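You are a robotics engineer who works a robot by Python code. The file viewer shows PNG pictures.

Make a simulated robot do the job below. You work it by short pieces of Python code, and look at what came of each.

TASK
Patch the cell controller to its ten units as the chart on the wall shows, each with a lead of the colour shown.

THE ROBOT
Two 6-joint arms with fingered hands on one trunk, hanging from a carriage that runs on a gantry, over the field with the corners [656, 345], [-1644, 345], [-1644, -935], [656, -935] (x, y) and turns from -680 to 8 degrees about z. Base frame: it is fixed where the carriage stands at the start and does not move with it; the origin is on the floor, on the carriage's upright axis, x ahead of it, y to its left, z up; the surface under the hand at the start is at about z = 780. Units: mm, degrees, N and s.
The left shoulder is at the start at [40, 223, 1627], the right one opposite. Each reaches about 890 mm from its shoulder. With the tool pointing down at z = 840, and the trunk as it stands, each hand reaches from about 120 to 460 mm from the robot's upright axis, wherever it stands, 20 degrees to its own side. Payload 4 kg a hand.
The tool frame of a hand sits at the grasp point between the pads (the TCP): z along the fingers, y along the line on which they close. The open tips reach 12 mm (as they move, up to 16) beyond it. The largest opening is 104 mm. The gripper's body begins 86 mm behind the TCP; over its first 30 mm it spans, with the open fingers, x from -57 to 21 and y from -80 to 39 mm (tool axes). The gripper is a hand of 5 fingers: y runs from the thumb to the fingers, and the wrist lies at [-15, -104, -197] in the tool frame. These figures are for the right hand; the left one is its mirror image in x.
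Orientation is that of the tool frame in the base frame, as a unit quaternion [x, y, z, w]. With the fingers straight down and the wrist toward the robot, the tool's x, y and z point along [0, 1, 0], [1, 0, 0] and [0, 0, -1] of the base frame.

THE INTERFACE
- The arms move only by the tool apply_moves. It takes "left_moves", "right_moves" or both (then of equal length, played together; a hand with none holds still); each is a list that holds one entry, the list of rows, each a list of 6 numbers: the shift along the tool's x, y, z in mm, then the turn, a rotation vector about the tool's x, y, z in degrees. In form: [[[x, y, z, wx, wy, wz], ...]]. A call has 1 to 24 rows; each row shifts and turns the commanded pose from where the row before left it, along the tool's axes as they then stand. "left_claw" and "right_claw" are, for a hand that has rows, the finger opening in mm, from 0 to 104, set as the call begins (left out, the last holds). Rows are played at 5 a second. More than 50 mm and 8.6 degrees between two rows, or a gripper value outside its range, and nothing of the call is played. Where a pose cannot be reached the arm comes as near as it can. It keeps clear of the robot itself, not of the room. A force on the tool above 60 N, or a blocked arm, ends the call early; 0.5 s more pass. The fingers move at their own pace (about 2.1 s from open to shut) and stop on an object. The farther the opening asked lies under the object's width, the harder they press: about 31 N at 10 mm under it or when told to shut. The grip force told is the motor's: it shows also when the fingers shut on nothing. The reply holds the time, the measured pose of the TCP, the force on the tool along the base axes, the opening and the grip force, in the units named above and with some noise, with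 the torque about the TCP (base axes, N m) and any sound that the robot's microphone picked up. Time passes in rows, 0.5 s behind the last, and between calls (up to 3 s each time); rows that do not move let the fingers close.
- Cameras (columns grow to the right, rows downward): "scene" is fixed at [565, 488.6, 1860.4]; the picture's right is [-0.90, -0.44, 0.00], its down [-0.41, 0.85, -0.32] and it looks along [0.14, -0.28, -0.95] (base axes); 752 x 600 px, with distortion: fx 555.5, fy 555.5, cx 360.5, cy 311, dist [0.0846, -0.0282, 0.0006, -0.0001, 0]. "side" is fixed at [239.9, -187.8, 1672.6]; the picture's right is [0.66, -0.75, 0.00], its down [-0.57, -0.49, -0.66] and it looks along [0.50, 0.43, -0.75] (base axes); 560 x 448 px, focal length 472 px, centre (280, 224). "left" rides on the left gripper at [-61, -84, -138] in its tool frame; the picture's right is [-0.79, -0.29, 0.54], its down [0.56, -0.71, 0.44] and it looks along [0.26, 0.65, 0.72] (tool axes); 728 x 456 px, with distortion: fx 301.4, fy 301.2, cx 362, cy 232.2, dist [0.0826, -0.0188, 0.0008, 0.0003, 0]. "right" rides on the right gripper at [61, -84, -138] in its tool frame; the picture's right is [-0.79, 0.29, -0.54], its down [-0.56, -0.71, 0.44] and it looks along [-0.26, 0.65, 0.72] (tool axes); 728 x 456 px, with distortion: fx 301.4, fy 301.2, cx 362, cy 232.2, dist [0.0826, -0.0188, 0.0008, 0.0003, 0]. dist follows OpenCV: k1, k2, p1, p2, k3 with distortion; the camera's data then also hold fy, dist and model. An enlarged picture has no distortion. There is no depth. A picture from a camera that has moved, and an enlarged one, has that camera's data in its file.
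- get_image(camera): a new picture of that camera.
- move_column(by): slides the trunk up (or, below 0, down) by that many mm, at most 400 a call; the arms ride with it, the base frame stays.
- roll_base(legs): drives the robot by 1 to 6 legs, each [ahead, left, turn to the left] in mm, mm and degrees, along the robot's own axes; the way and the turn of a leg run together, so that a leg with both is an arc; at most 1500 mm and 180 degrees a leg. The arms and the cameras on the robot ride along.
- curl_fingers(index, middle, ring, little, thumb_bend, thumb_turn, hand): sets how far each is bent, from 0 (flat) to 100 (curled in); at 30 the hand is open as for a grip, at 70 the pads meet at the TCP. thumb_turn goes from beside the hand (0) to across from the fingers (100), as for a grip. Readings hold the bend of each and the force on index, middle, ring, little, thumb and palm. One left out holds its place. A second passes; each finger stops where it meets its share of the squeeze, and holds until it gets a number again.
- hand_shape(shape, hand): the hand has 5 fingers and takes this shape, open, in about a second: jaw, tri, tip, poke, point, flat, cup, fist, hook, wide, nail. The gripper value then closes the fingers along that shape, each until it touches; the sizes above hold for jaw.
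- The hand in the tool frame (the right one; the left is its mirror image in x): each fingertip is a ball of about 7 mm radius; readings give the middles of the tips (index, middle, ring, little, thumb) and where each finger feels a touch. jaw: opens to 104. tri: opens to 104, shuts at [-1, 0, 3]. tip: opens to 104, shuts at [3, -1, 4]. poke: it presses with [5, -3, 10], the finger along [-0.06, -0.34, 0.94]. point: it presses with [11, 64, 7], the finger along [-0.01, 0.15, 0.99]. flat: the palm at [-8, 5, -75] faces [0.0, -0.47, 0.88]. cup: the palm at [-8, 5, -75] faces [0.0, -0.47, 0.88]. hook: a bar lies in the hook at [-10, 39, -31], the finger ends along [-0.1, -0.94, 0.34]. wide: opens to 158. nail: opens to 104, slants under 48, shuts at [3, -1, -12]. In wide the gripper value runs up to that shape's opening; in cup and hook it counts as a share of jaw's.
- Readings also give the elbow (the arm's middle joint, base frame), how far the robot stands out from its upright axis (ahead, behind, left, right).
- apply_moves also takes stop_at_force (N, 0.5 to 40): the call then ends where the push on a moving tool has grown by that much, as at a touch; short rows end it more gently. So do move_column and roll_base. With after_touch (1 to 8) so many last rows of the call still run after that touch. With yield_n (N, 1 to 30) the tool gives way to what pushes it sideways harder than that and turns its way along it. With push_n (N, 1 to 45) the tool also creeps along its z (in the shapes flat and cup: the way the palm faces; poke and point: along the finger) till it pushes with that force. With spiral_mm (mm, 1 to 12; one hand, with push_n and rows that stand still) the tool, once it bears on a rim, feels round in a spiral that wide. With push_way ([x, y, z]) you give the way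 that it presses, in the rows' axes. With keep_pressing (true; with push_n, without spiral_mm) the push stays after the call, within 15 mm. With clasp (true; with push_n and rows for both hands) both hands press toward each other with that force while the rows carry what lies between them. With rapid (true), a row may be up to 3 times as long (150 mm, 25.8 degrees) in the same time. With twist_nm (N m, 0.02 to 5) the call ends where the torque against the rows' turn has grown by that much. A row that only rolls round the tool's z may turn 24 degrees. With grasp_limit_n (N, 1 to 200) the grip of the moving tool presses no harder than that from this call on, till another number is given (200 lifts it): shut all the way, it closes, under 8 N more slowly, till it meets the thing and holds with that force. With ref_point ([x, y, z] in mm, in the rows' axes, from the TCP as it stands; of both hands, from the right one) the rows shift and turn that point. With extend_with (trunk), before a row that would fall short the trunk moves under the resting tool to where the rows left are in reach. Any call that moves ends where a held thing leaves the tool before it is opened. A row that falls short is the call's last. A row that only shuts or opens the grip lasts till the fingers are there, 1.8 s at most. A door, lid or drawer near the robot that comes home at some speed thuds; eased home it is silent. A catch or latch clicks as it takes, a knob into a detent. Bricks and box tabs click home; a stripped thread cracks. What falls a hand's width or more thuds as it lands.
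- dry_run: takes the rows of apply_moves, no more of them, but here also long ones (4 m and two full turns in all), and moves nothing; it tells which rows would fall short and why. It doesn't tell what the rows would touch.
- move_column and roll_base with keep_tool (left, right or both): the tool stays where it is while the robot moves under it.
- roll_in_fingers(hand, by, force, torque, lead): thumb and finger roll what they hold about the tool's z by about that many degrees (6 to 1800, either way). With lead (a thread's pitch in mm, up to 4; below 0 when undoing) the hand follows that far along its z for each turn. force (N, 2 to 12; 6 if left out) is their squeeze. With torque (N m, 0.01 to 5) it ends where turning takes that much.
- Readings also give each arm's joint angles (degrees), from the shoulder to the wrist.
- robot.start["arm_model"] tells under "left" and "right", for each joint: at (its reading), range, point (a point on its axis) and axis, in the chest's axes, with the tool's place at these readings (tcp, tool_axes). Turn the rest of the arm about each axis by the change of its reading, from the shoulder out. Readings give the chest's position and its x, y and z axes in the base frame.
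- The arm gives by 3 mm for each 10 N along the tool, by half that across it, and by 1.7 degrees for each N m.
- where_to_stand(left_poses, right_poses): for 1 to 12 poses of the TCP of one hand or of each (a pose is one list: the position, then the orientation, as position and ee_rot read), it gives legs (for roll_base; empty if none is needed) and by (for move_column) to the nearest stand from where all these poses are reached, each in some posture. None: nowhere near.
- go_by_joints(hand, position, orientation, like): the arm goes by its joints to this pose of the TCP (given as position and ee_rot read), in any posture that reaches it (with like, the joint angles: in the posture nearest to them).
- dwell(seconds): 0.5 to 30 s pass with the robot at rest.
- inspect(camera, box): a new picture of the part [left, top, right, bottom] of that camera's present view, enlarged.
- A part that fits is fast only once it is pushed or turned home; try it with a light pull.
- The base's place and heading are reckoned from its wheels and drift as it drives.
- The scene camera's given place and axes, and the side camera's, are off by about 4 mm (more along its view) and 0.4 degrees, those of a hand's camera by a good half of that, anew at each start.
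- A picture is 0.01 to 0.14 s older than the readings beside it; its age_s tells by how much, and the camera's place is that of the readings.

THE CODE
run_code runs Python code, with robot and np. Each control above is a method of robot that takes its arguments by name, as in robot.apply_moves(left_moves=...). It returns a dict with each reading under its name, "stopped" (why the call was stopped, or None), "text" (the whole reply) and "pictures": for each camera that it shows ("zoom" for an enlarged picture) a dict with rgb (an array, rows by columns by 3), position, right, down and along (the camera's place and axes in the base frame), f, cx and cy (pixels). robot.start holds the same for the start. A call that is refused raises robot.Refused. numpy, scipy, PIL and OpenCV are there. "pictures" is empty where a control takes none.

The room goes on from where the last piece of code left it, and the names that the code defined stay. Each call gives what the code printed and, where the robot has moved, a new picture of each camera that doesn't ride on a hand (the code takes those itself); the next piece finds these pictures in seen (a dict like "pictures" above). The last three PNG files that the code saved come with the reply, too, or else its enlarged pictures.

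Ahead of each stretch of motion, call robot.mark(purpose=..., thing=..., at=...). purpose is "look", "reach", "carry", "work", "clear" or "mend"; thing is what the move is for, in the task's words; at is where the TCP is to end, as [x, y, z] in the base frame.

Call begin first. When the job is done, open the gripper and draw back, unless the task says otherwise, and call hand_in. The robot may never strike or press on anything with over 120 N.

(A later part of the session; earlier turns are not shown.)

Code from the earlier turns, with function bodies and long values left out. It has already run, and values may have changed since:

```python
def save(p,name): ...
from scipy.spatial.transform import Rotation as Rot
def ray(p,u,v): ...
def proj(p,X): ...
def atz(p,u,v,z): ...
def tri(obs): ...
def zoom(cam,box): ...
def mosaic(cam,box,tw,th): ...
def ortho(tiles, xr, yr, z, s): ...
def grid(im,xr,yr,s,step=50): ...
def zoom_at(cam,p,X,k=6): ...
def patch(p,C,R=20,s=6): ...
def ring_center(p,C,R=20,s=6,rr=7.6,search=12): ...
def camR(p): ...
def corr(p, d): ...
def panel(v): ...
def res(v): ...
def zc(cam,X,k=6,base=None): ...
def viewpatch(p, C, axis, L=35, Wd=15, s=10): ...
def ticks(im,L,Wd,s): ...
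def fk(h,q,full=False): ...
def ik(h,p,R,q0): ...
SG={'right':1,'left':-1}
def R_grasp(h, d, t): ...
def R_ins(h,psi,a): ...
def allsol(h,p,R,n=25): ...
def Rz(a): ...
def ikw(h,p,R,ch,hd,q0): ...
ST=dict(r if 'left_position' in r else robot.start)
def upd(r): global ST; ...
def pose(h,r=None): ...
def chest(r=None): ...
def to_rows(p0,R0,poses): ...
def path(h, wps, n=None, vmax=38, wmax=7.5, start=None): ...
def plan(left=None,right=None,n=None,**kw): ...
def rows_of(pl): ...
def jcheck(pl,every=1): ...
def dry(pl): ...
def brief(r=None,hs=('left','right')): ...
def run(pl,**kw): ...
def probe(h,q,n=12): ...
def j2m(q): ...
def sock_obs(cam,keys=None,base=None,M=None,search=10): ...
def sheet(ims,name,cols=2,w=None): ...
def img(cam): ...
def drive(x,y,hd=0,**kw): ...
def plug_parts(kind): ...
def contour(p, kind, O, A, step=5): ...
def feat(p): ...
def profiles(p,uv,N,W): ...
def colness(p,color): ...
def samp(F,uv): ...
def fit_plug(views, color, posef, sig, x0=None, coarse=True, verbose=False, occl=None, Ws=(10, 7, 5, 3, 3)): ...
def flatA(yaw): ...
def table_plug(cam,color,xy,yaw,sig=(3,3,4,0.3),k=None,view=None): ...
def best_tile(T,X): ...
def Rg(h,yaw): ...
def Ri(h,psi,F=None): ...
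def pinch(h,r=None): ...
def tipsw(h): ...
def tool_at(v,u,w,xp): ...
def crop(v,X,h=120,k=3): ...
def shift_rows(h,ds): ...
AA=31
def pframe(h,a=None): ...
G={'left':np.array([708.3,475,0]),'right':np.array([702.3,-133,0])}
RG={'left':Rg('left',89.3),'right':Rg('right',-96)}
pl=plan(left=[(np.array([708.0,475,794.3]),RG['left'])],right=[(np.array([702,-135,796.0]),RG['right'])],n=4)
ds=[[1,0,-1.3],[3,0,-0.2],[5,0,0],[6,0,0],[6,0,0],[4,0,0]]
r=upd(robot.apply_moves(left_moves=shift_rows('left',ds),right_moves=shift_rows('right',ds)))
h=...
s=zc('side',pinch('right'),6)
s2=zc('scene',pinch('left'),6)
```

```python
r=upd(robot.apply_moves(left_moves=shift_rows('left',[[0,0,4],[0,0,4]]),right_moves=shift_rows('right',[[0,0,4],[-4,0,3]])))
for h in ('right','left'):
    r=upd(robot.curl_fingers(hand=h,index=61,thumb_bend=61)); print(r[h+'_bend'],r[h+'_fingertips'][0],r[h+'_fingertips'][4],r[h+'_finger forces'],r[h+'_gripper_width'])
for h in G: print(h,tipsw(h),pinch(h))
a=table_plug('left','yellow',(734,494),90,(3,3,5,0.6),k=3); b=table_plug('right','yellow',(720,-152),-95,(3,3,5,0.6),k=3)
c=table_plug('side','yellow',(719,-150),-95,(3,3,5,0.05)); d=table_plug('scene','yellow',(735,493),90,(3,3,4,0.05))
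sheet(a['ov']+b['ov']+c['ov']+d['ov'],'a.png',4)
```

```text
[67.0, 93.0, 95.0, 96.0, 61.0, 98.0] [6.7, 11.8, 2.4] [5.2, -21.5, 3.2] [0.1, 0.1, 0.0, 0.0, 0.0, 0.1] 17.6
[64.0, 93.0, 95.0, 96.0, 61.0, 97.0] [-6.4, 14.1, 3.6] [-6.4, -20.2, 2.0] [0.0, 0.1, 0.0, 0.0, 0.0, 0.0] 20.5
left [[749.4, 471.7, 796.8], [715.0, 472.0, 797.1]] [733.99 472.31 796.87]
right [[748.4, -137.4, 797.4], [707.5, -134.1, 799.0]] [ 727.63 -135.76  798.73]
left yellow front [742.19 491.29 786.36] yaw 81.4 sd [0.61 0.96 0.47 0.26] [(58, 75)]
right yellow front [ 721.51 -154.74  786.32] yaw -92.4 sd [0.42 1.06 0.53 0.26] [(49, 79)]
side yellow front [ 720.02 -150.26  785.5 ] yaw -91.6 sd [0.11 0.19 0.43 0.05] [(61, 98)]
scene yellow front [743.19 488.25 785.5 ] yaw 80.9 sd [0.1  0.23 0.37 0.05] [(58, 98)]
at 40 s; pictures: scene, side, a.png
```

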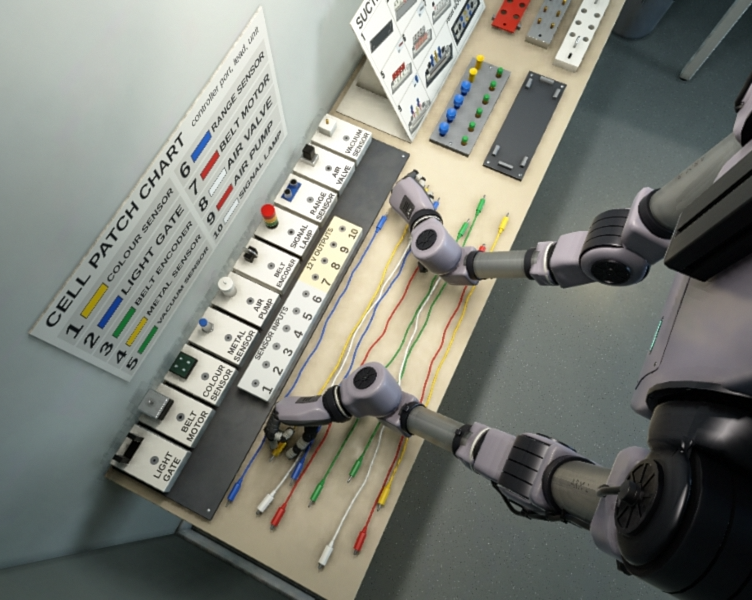

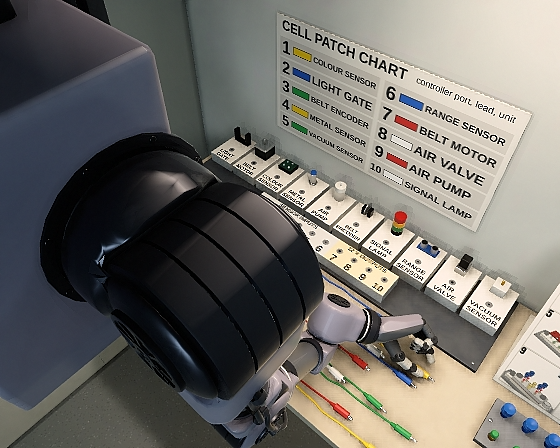

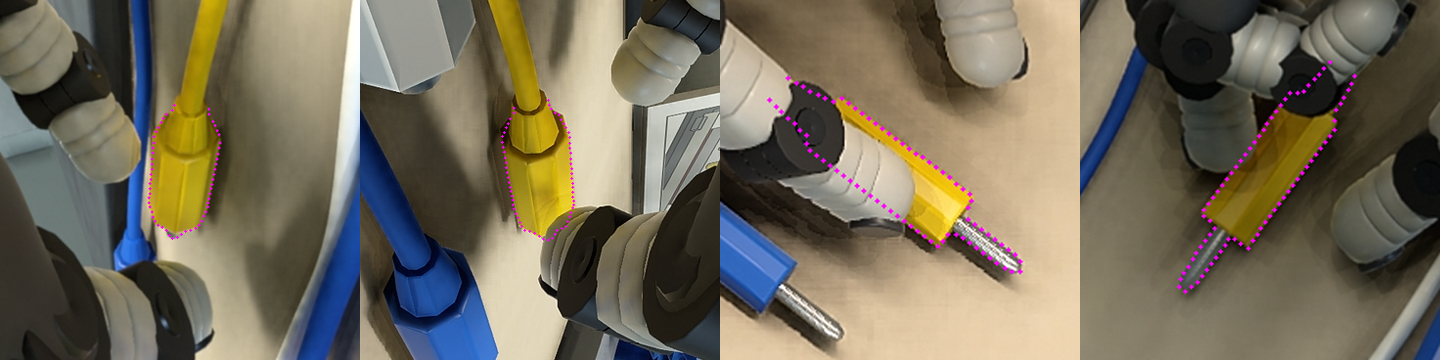

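```python
LOG=[]
def upd(r):
    global ST
    if 'left_position' in r: ST=r; LOG.append({k:v for k,v in r.items() if k not in('pictures',)})
    return r
robot.mark(purpose='reach',thing='yellow lead for port 1, both plugs',at=[739,470,788])
G={'left':np.array([739.4,470,0]),'right':np.array([721.3,-132,0])}
RG={'left':Rg('left',82),'right':Rg('right',-92)}
pl=plan(**{h:[(np.r_[G[h][:2],794],RG[h]),(np.r_[G[h][:2],788.5],RG[h])] for h in G},n=5); dry(pl)
r=run(pl); brief(); print(r.get('left_touch'),r.get('right_touch'))
for h in G: print(h,tipsw(h),pinch(h),np.degrees(Rot.from_matrix(pose(h)[1]@RG[h].T).as_rotvec()))
s=zc('side',pinch('right'),6); s2=zc('scene',pinch('left'),6)
sheet([zc(h,pinch(h),4) for h in ('left','right')]+[crop(s2,pinch('left'),110,2),crop(s,pinch('right'),110,2)],'a.png')
```

```text
left 5 rows; end q [  -2.   -5.   50. -110.  -40.   58.] margin 16 err 0.0 min|q6| 39 max step 2
  right 5 rows; end q [   0.   -7.   47. -104.  -49.   57.] margin 15 err 0.0 min|q6| 49 max step 1
  dry: every row is in reach
left fingertips at the last pose, as now bent (base frame): [[755.0, 469.0, 789.0], [730.0, 438.0, 829.0], [726.0, 440.0, 847.0], [724.0, 443.0, 864.0], [720.0, 474.0, 789.0]]
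right fingertips at the last pose, as now bent (base frame): [[741.0, -132.0, 788.0], [719.0, -96.0, 829.0], [714.0, -98.0, 846.0], [711.0, -101.0, 863.0], [701.0, -132.0, 789.0]]
t 41.6 stopped: None base [301.6, 171.0, -0.0] chest z 1432.6 {}
  left [739.8, 472.4, 797.5] F [-0.5, -0.8, 0.3] w 24.3 grip 0.1 tips [-7.4, 19.3, 3.9] [-6.4, -20.2, 2.0] ff [0.0, 0.0, 0.0, 0.1, 0.0, 0.0] q [  -2.   -5.   51. -109.  -39.   57.]
  right [722.0, -132.5, 796.7] F [-0.7, -0.4, -0.8] w 24.5 grip 0.1 tips [7.2, 19.5, 4.6] [5.2, -21.5, 3.2] ff [0.1, 0.1, 0.1, 0.1, 0.0, 0.1] q [   0.   -7.   47. -104.  -49.   56.]
  > left joints allow a turn about the tool's z of: [20.0, -40.0]
  > right joints allow a turn about the tool's z of: [30.0, -120.0]
None None
left [[758.9, 468.6, 789.5], [719.7, 474.2, 790.6]] [738.58 472.23 790.46] [-0.11  0.01  0.  ]
right [[741.6, -132.9, 788.4], [700.6, -132.5, 790.4]] [ 720.77 -132.69  789.95] [-0.4   0.4  -0.02]
at 42 s; pictures: scene, side, a.png
```

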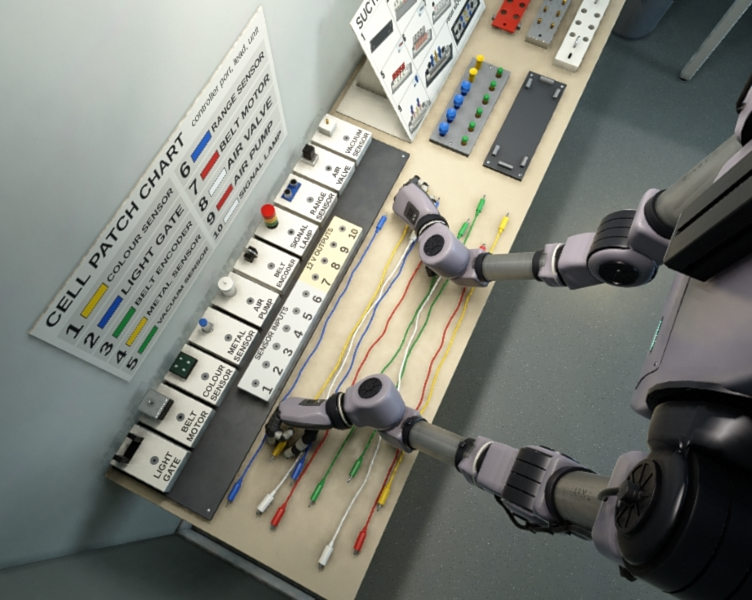

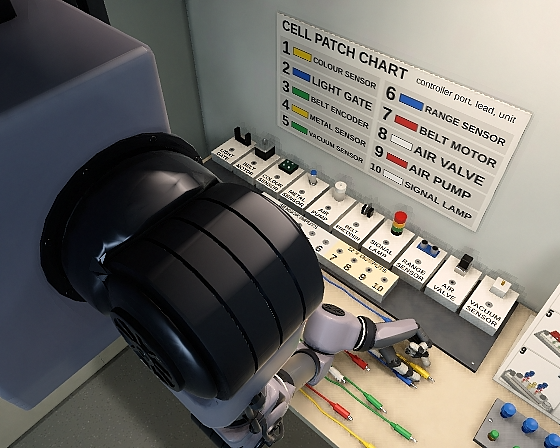

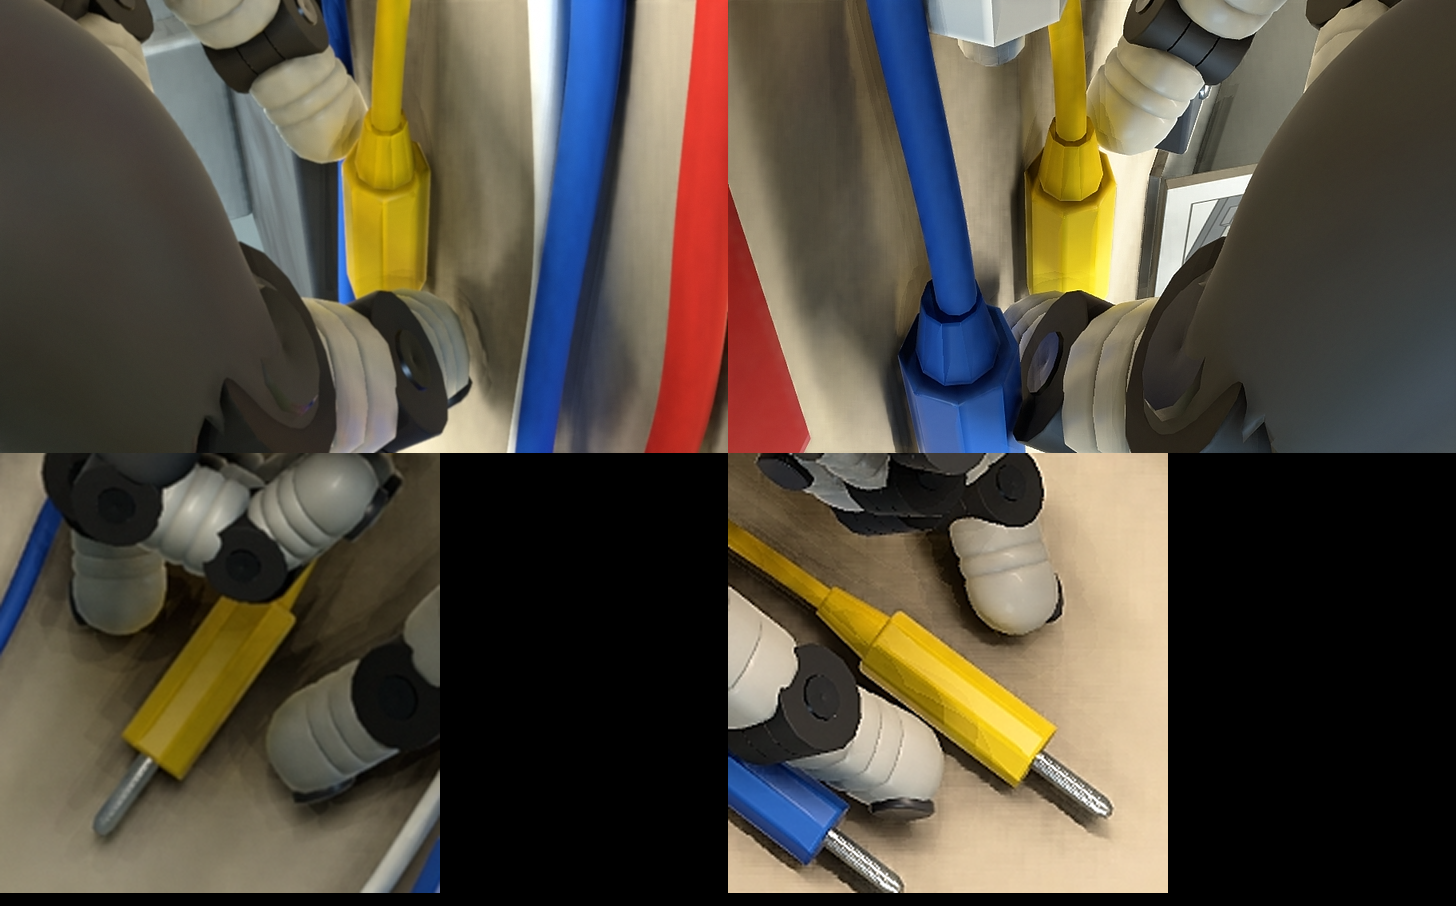

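```python
def chest(r=None):
    r=r or ST; ax=np.array(r['chest axes']); return np.array(r['chest position'],float),float(np.degrees(np.arctan2(ax[0][1],ax[0][0])))
r=upd(robot.apply_moves(left_moves=shift_rows('left',[[0.3,-1,-1.5],[0.3,-1,-1.5],[0,0,0],[0,0,0]]),right_moves=shift_rows('right',[[0.5,0.3,-1.4],[0.5,0.3,-1.3],[0,0,0],[0,0,0]]),grasp_limit_n=8)); brief(); print(r.get('left_touch'),r.get('right_touch'))
for h in G: print(h,tipsw(h),pinch(h))
```

```text
t 43.0 stopped: None base [301.6, 171.0, -0.0] chest z 1432.7 {}
  left [741.8, 469.4, 794.5] F [-1.6, 0.6, 4.9] w 24.3 grip 2.5 tips [-7.6, 18.0, 4.1] [-5.6, -21.1, 3.9] ff [0.4, 0.0, 0.0, 0.0, 5.2, 0.1] q [  -2.   -5.   50. -109.  -40.   58.]
  right [723.5, -131.4, 794.5] F [-0.6, -0.5, 5.6] w 23.3 grip 3.5 tips [6.9, 18.2, 3.3] [5.2, -21.5, 3.2] ff [5.8, 0.0, 0.0, 0.0, 0.0, 0.1] q [   1.   -7.   46. -104.  -50.   57.]
  > left joints allow a turn about the tool's z of: [20.0, -30.0]
  > right joints allow a turn about the tool's z of: [30.0, -120.0]
[[-11.9, 19.6, 12.2], None, None, None, [-10.0, -24.6, 12.8]] [[10.9, 18.1, 11.1], None, None, None, None]
left [[759.6, 466.0, 786.2], [721.2, 473.4, 787.3]] [740.58 469.25 787.46]
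right [[741.8, -130.9, 787.2], [702.1, -131.4, 788.1]] [ 722.3  -131.6   787.74]
at 43 s; pictures: scene, side
```

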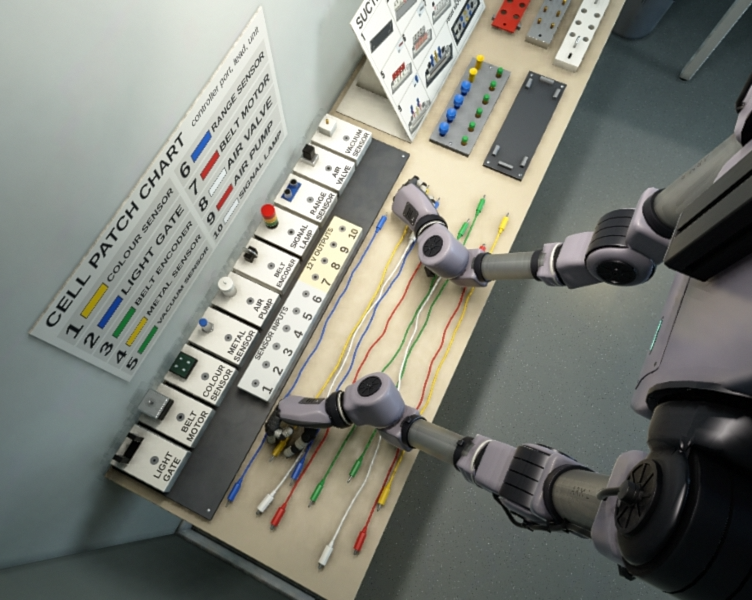

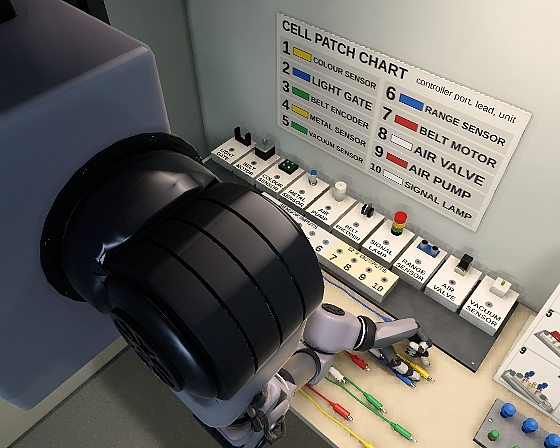

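```python
def fing(h,r=None):
    r=r or ST; print(' ',h,'bend',r[h+'_bend'],'tips',r[h+'_fingertips'][0],r[h+'_fingertips'][4],'ff',r[h+'_finger forces'][0],r[h+'_finger forces'][4],'w',r[h+'_gripper_width'],'grip',r[h+'_grip_force'],'F',r[h+'_force'],'touch',[t for t in (r.get(h+'_touch') or []) if t],'tipsw',tipsw(h), r['stopped'] or '')
r=upd(robot.curl_fingers(hand='left',index=71,thumb_bend=70)); fing('left')
s2=zc('scene',pinch('left'),6)
sheet([zc('left',pinch('left'),4),crop(s2,pinch('left'),110,2)],'a.png')
```

```text
left bend [64.0, 93.0, 95.0, 96.0, 64.0, 99.0] tips [-6.5, 15.7, 4.1] [-3.9, -18.1, 4.0] ff 2.7 0.0 w 19.0 grip 1.8 F [0.8, -0.4, 2.5] touch [[-10.5, 15.9, 12.0]] tipsw [[757.6, 466.1, 787.9], [724.4, 473.1, 789.3]]
at 44 s; pictures: scene, side, a.png
```

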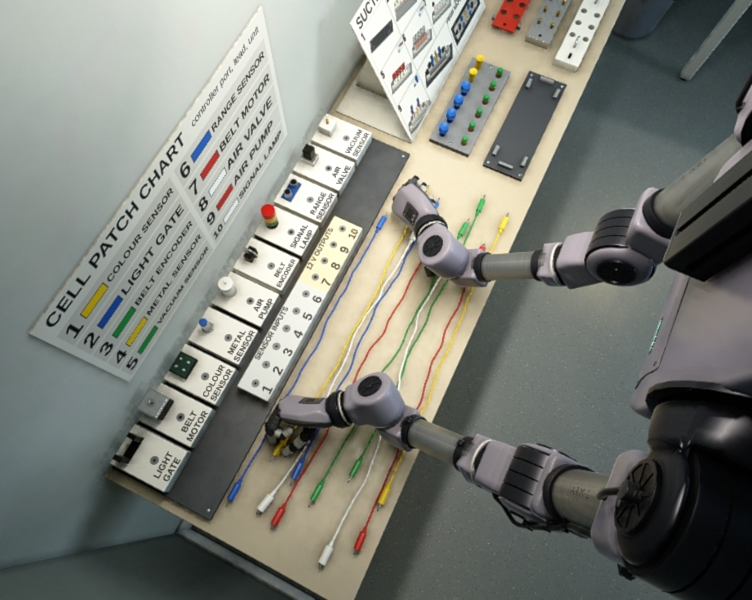

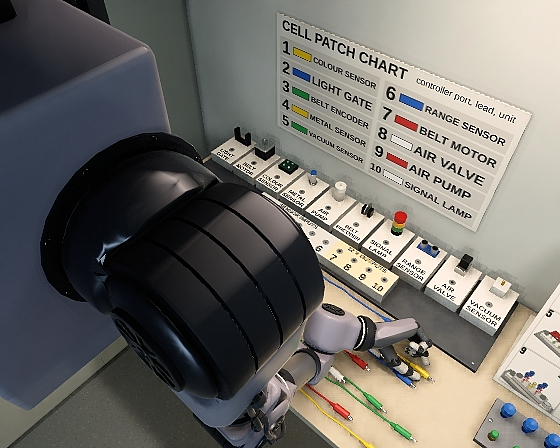

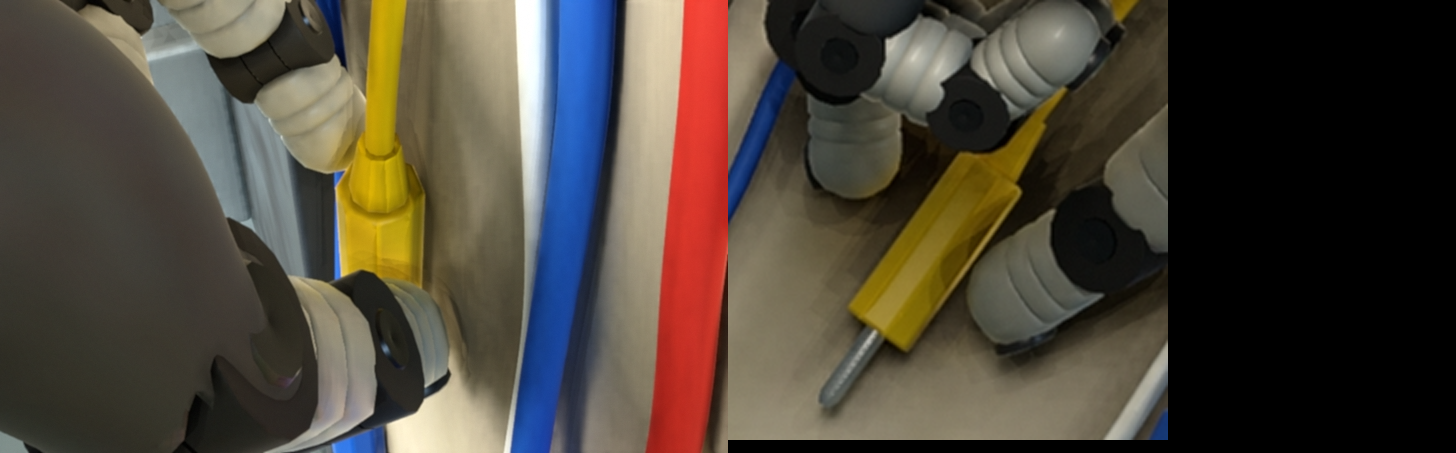

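```python
r=upd(robot.curl_fingers(hand='right',index=71,thumb_bend=70)); fing('left'); fing('right')
r=upd(robot.dwell(seconds=1.5)); fing('left'); fing('right')
def look2(k=4):
    s=zc('side',pinch('right'),6); s2=zc('scene',pinch('left'),6)
    sheet([zc(h,pinch(h),k) for h in ('left','right')]+[crop(s2,pinch('left'),110,2),crop(s,pinch('right'),110,2)],'a.png')
look2()
```

```text
left bend [64.0, 93.0, 95.0, 96.0, 64.0, 98.0] tips [-6.5, 15.7, 4.1] [-4.8, -18.2, 3.9] ff 2.7 0.0 w 18.6 grip 1.7 F [0.2, 0.1, 2.4] touch [[-11.0, 15.0, 12.4]] tipsw [[757.7, 466.1, 787.9], [724.4, 472.6, 788.6]] 
  right bend [63.0, 93.0, 95.0, 96.0, 72.0, 99.0] tips [6.8, 17.5, 3.2] [4.7, -8.2, 3.3] ff 4.3 0.3 w 10.5 grip 2.1 F [0.4, -0.9, 4.8] touch [[10.4, 17.2, 11.0]] tipsw [[741.6, -131.6, 788.9], [715.9, -132.6, 790.3]] 
  left bend [64.0, 93.0, 95.0, 96.0, 64.0, 98.0] tips [-6.5, 15.7, 4.1] [-4.8, -18.2, 3.9] ff 2.7 0.1 w 18.6 grip 1.6 F [0.8, -0.4, 2.6] touch [[-10.3, 16.3, 12.2]] tipsw [[757.7, 466.1, 787.9], [724.4, 472.6, 788.6]] 
  right bend [63.0, 93.0, 95.0, 96.0, 71.0, 99.0] tips [6.8, 17.5, 3.2] [4.7, -8.2, 3.3] ff 3.8 0.2 w 10.6 grip 1.4 F [-0.1, -0.8, 4.3] touch [[10.7, 17.3, 11.0]] tipsw [[741.6, -131.7, 788.8], [715.9, -132.7, 790.2]]
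at 47 s; pictures: scene, side, a.png
```

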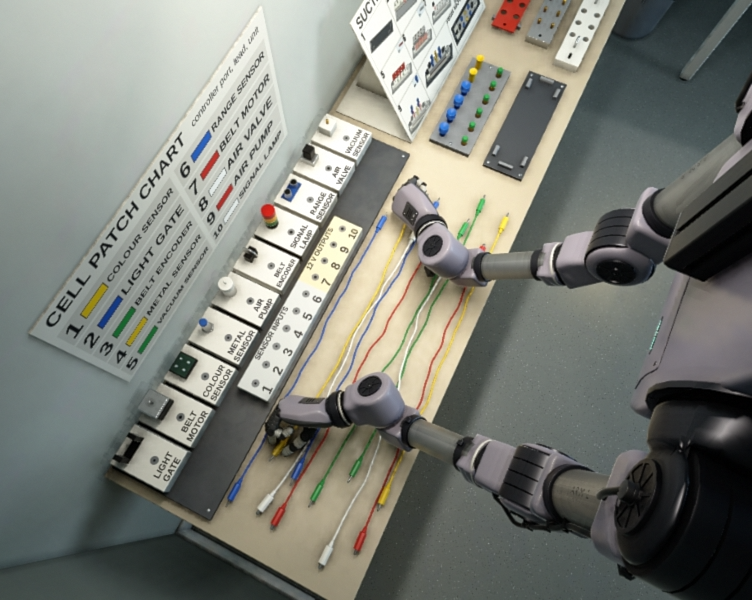

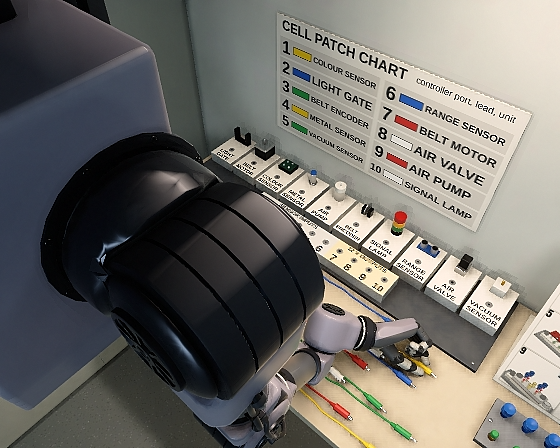

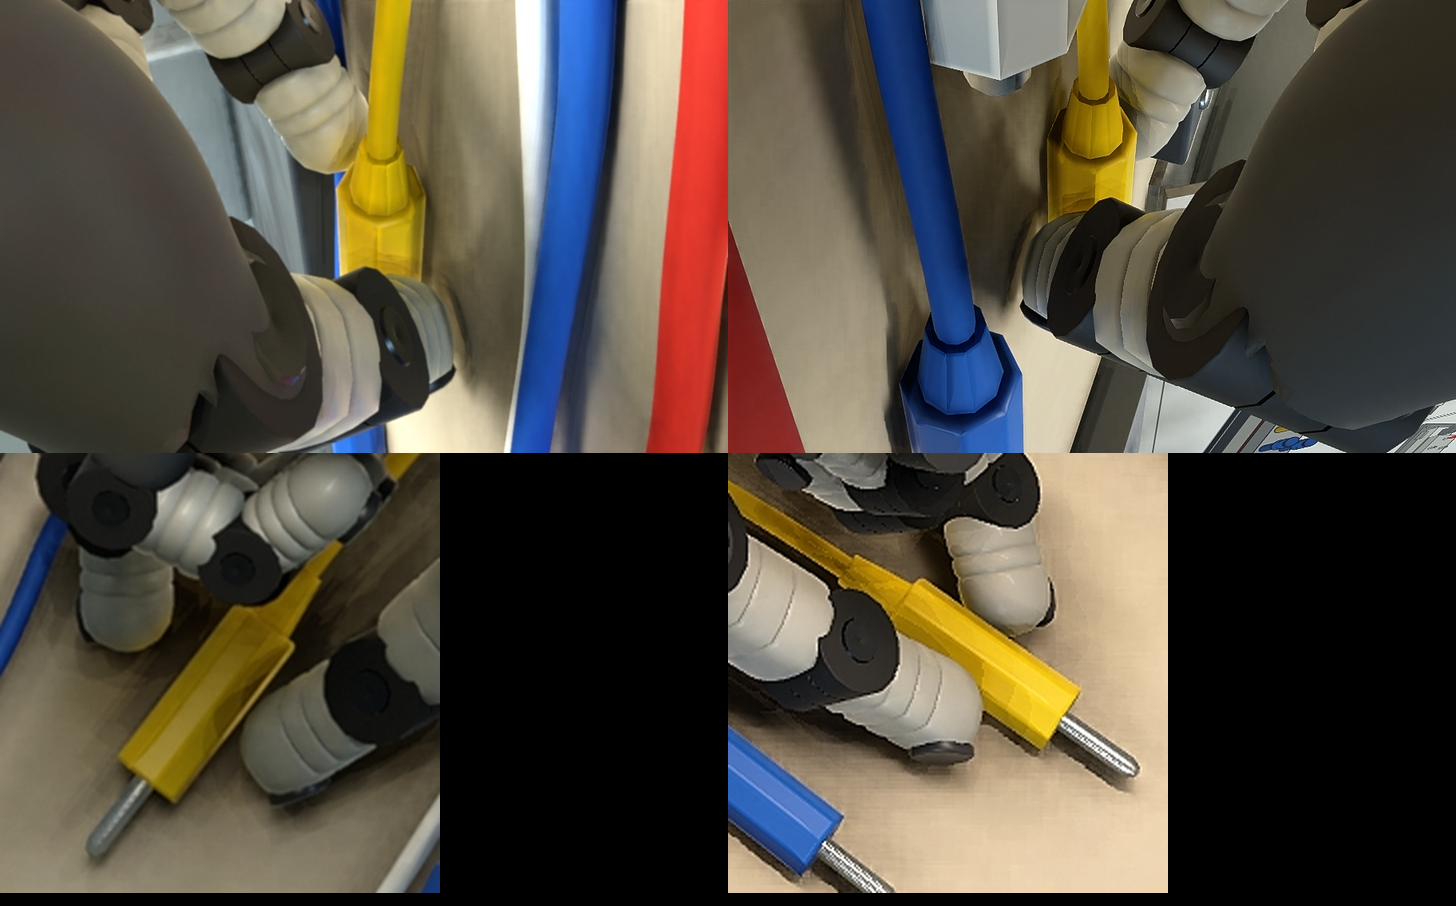

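```python
r=upd(robot.curl_fingers(hand='right',thumb_bend=78)); fing('right')
r=upd(robot.curl_fingers(hand='left',thumb_bend=78)); fing('left'); fing('right')
look2()
```

```text
right bend [58.0, 93.0, 95.0, 96.0, 74.0, 100.0] tips [7.9, 22.1, 3.7] [6.3, 1.7, 0.1] ff 13.4 6.1 w 6.4 grip 9.5 F [-3.3, 0.6, 7.4] touch [[10.0, 20.0, 8.6], [5.8, 5.8, 2.4]] tipsw [[745.5, -131.5, 787.3], [725.0, -129.1, 790.2]] 
  left bend [60.0, 93.0, 95.0, 96.0, 75.0, 98.0] tips [-6.4, 19.7, 5.5] [-7.3, -2.9, -0.2] ff 7.2 5.5 w 6.8 grip 6.4 F [-2.2, -0.2, 5.8] touch [[-9.9, 17.2, 8.3], [-9.6, 2.2, 3.1]] tipsw [[761.9, 467.9, 788.0], [738.6, 466.5, 789.6]] 
  right bend [58.0, 93.0, 95.0, 96.0, 75.0, 99.0] tips [7.9, 22.1, 3.7] [6.8, 0.8, -0.3] ff 11.3 4.5 w 7.3 grip 7.8 F [-1.9, -0.1, 7.1] touch [[9.0, 20.9, 9.1], [6.9, 6.2, 1.9]] tipsw [[745.3, -131.6, 787.2], [723.9, -128.6, 789.8]]
at 50 s; pictures: scene, side, a.png
```

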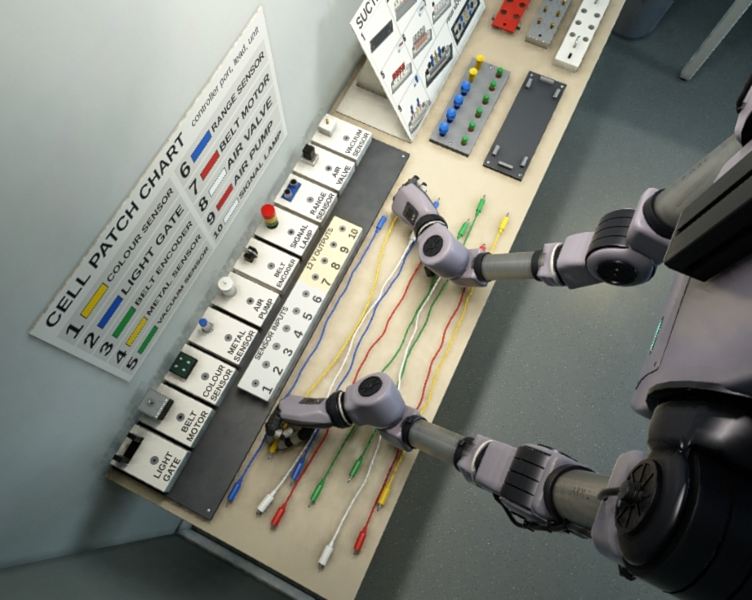

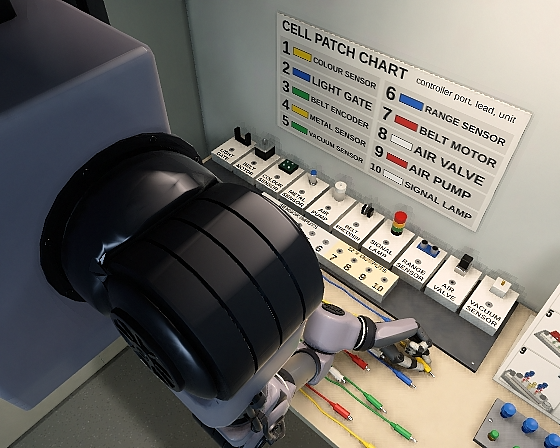

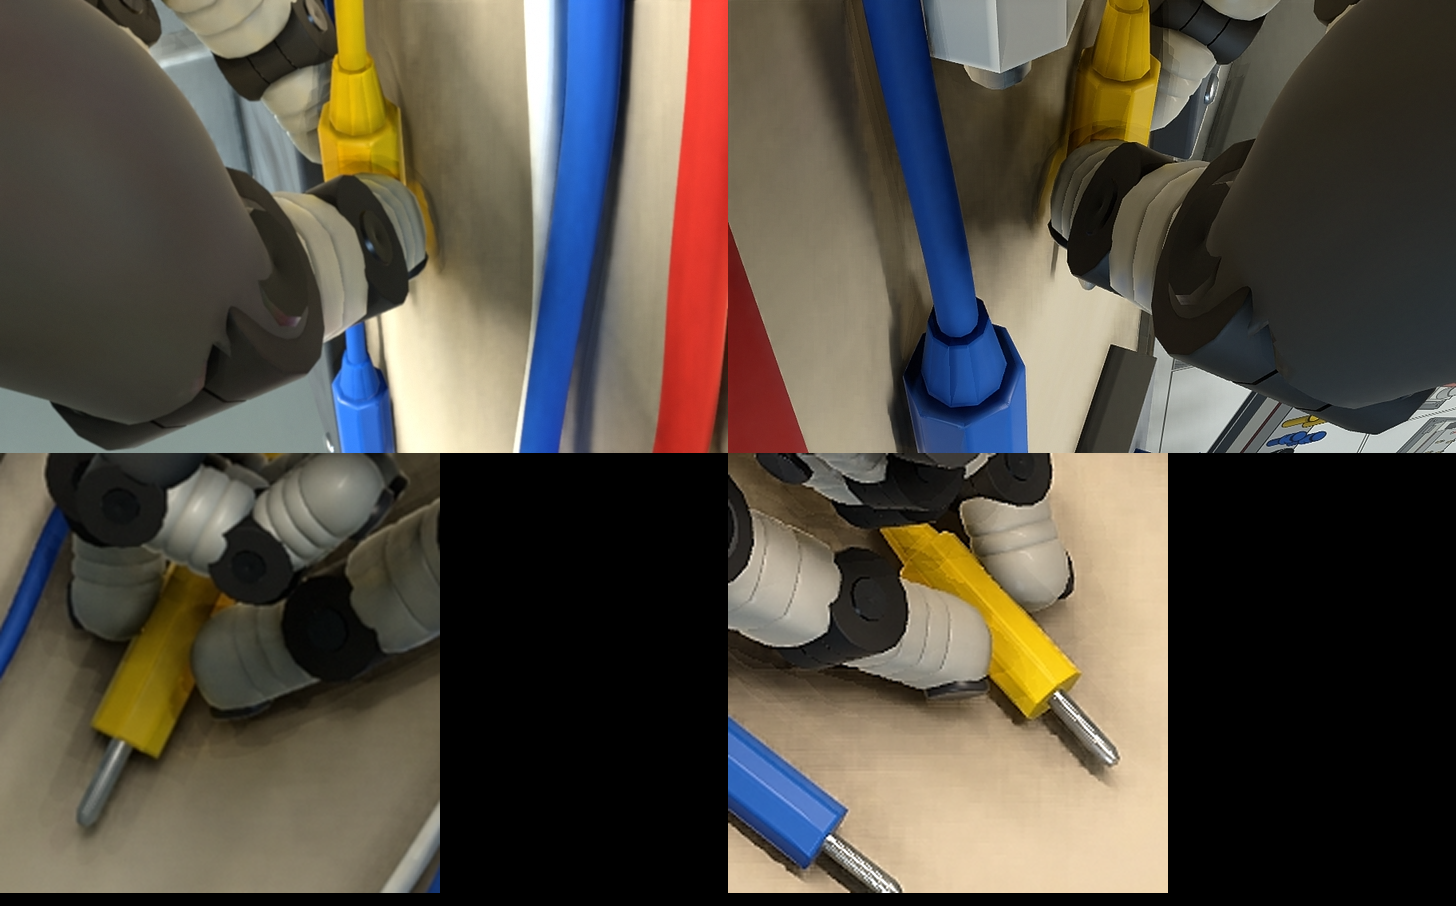

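```python
robot.mark(purpose='carry',thing='yellow lead to port 1 and the colour sensor',at=[740,470,820])
ds=[[0,0,4],[0,0,7],[0,0,8],[0,0,8],[0,0,6]]
r=upd(robot.apply_moves(left_moves=shift_rows('left',ds),right_moves=shift_rows('right',ds))); fing('left'); fing('right')
look2()
```

```text
left bend [61.0, 93.0, 95.0, 96.0, 78.0, 98.0] tips [-7.4, 17.6, 4.8] [-8.4, 7.1, -3.1] ff 0.0 0.0 w 0.1 grip 0.1 F [0.7, -0.4, -0.2] touch [] tipsw [[758.4, 466.9, 802.0], [746.7, 461.5, 805.0]] stopped in row 5 (left hand): the held thing left the tool; the commanded pose is now the measured one
  right bend [58.0, 93.0, 95.0, 96.0, 81.0, 98.0] tips [7.9, 22.1, 3.7] [9.5, 10.9, -5.0] ff 0.1 0.1 w 0.0 grip 0.0 F [0.2, -0.1, 0.1] touch [] tipsw [[746.7, -130.5, 802.1], [735.5, -122.1, 805.1]] stopped in row 5 (left hand): the held thing left the tool; the commanded pose is now the measured one
at 51 s; pictures: scene, side, a.png
```

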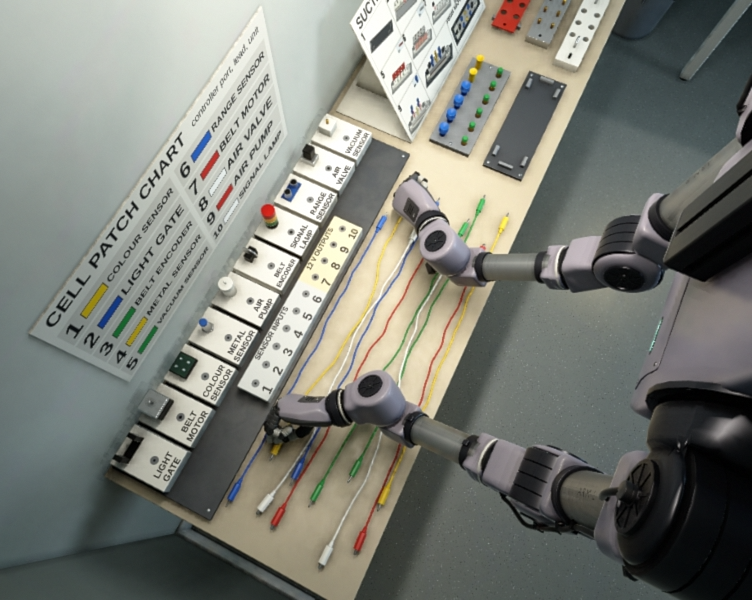

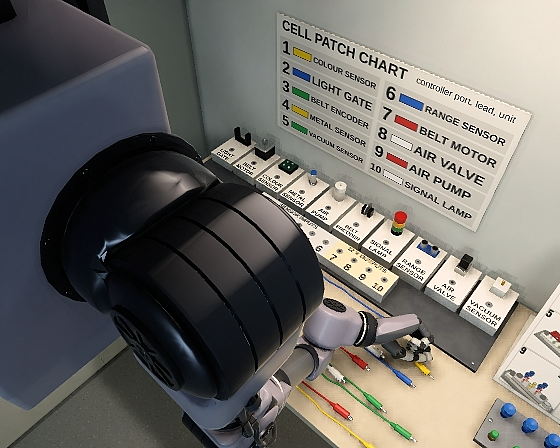

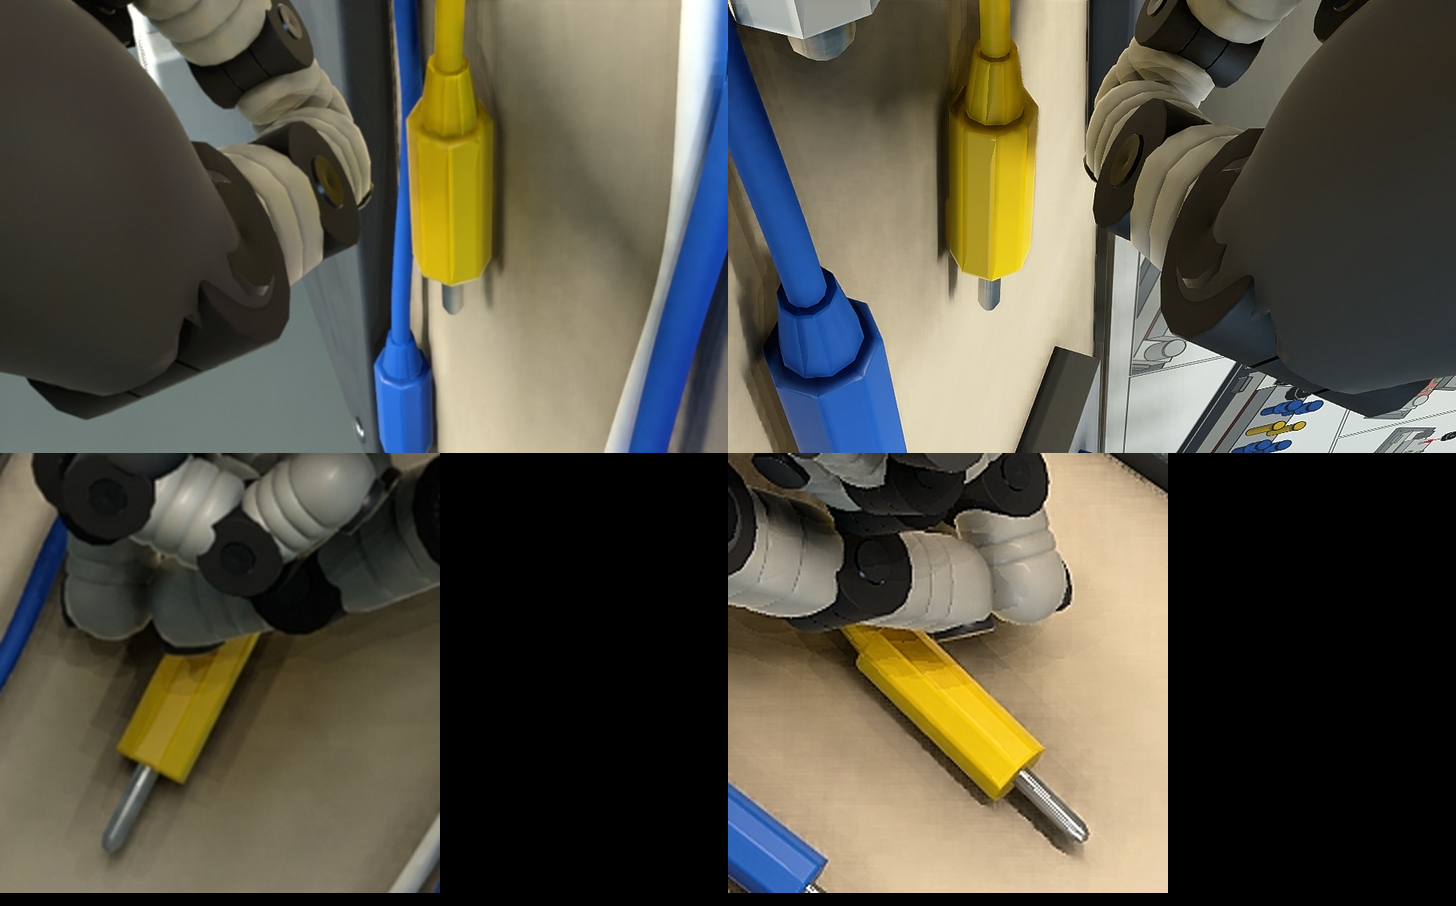

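```python
robot.mark(purpose='mend',thing='yellow lead for port 1, change to the nail pinch',at=[740,470,825])
ds=[[0,0,10],[0,0,10]]
r=upd(robot.apply_moves(left_moves=shift_rows('left',ds),right_moves=shift_rows('right',ds)))
r=upd(robot.hand_shape(shape='nail',hand='right')); fing('right')
r=upd(robot.apply_moves(right_moves=[[[0]*6]*10],right_claw=18)); fing('right'); print(r['right_fingertips'])
s=zc('side',pinch('right'),6)
sheet([zc('right',pinch('right')+[0,10,5],3),crop(s,pinch('right')+[0,12,8],120,3)],'a.png')
```

```text
right bend [31.0, 93.0, 95.0, 96.0, 34.0, 98.0] tips [11.2, 55.9, 4.0] [0.0, -57.8, 1.5] ff 0.1 0.0 w 96.5 grip 0.1 F [0.3, -0.7, -0.3] touch [] tipsw [[778.3, -130.2, 820.2], [664.4, -133.2, 829.6]] 
  right bend [73.0, 93.0, 95.0, 96.0, 50.0, 100.0] tips [6.7, 14.7, -11.3] [1.7, -17.0, -13.1] ff 0.0 0.0 w 18.1 grip 0.0 F [-0.2, 0.7, 0.1] touch [] tipsw [[737.0, -119.1, 831.2], [705.2, -120.0, 836.0]] 
[[6.7, 14.7, -11.3], [-9.4, -2.8, -48.6], [-25.2, -7.2, -56.3], [-41.9, -10.4, -60.6], [1.7, -17.0, -13.1]]
at 57 s; pictures: scene, side, a.png
```

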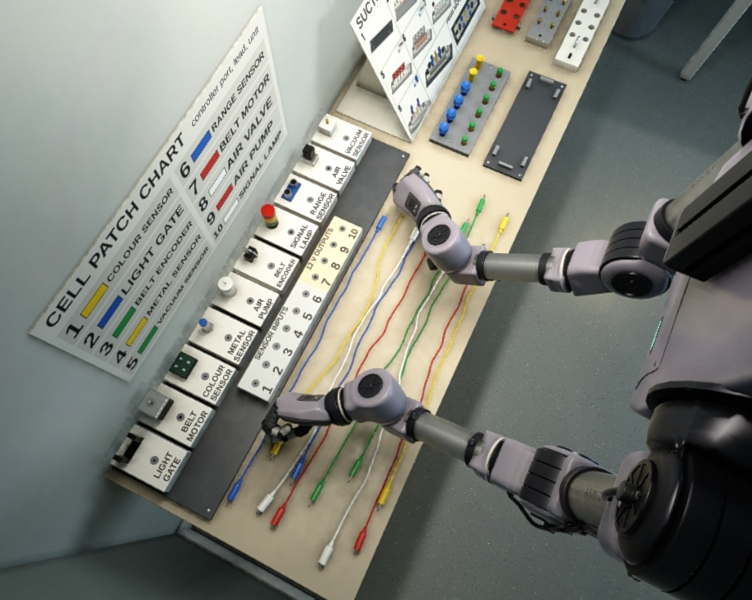

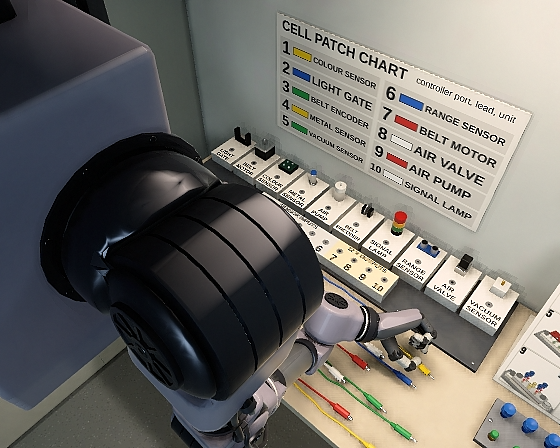

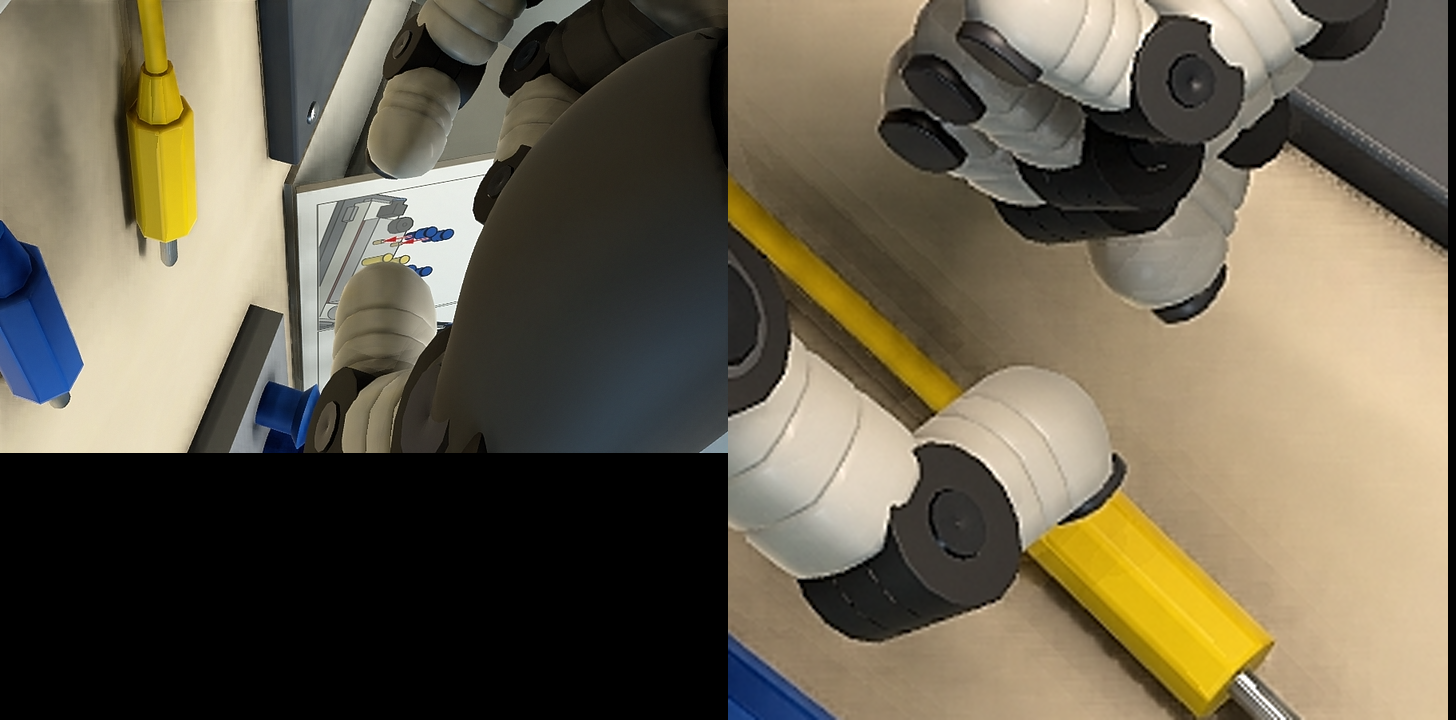

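```python
v=zc('right',pinch('right')+[0,10,5],3); s=zc('side',pinch('right'),6); p,R=pose('right')
c=proj(s,pinch('right')+[0,12,8]); x0=int(np.clip(c[0]-120,0,s['rgb'].shape[1]-240)); y0=int(np.clip(c[1]-120,0,s['rgb'].shape[0]-240))
def sp(u,w): return ((u-728-1)/3+x0,(w-1)/3+y0)
for nm,a,b in [('thumb ball',(385,312),(1030,445)),('index ball',(405,138),(1158,248))]:
    X,e=tri([(v,*a),(s,*sp(*b))]); print(nm,R.T@(X-p),e)
print('thumb IP (+x disc)',tool_at(v,327,430,10.5),' (-x disc)',tool_at(s,*sp(957,523),-7.5))
print('index DIP (+x disc)',tool_at(v,402,42,15))
print('thumb nail tip',tool_at(s,*sp(1122,462),1),'rear',tool_at(s,*sp(1062,522),-1),'index nail tip',tool_at(s,*sp(1158,315),6),'rear',tool_at(s,*sp(1225,268),4))
v6=zc('right',pinch('right')+[0,12,10],5); sc_=zc('scene',pinch('right'),6)
sheet([v6,sc_],'a.png')
```

```text
thumb ball [  0.51 -16.04 -13.19] [0.19, 0.19]
index ball [  7.14  16.54 -11.65] [0.69, 0.69]
thumb IP (+x disc) [ 10.5  -42.6  -28.56]  (-x disc) [ -7.5  -33.78 -18.47]
index DIP (+x disc) [ 15.    35.37 -13.26]
thumb nail tip [ 1.   -8.67 -3.68] rear [ -1.   -20.23  -6.16] index nail tip [ 6.    9.74 -7.44] rear [ 4.   18.8  -5.49]
at 57 s; pictures: a.png
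```

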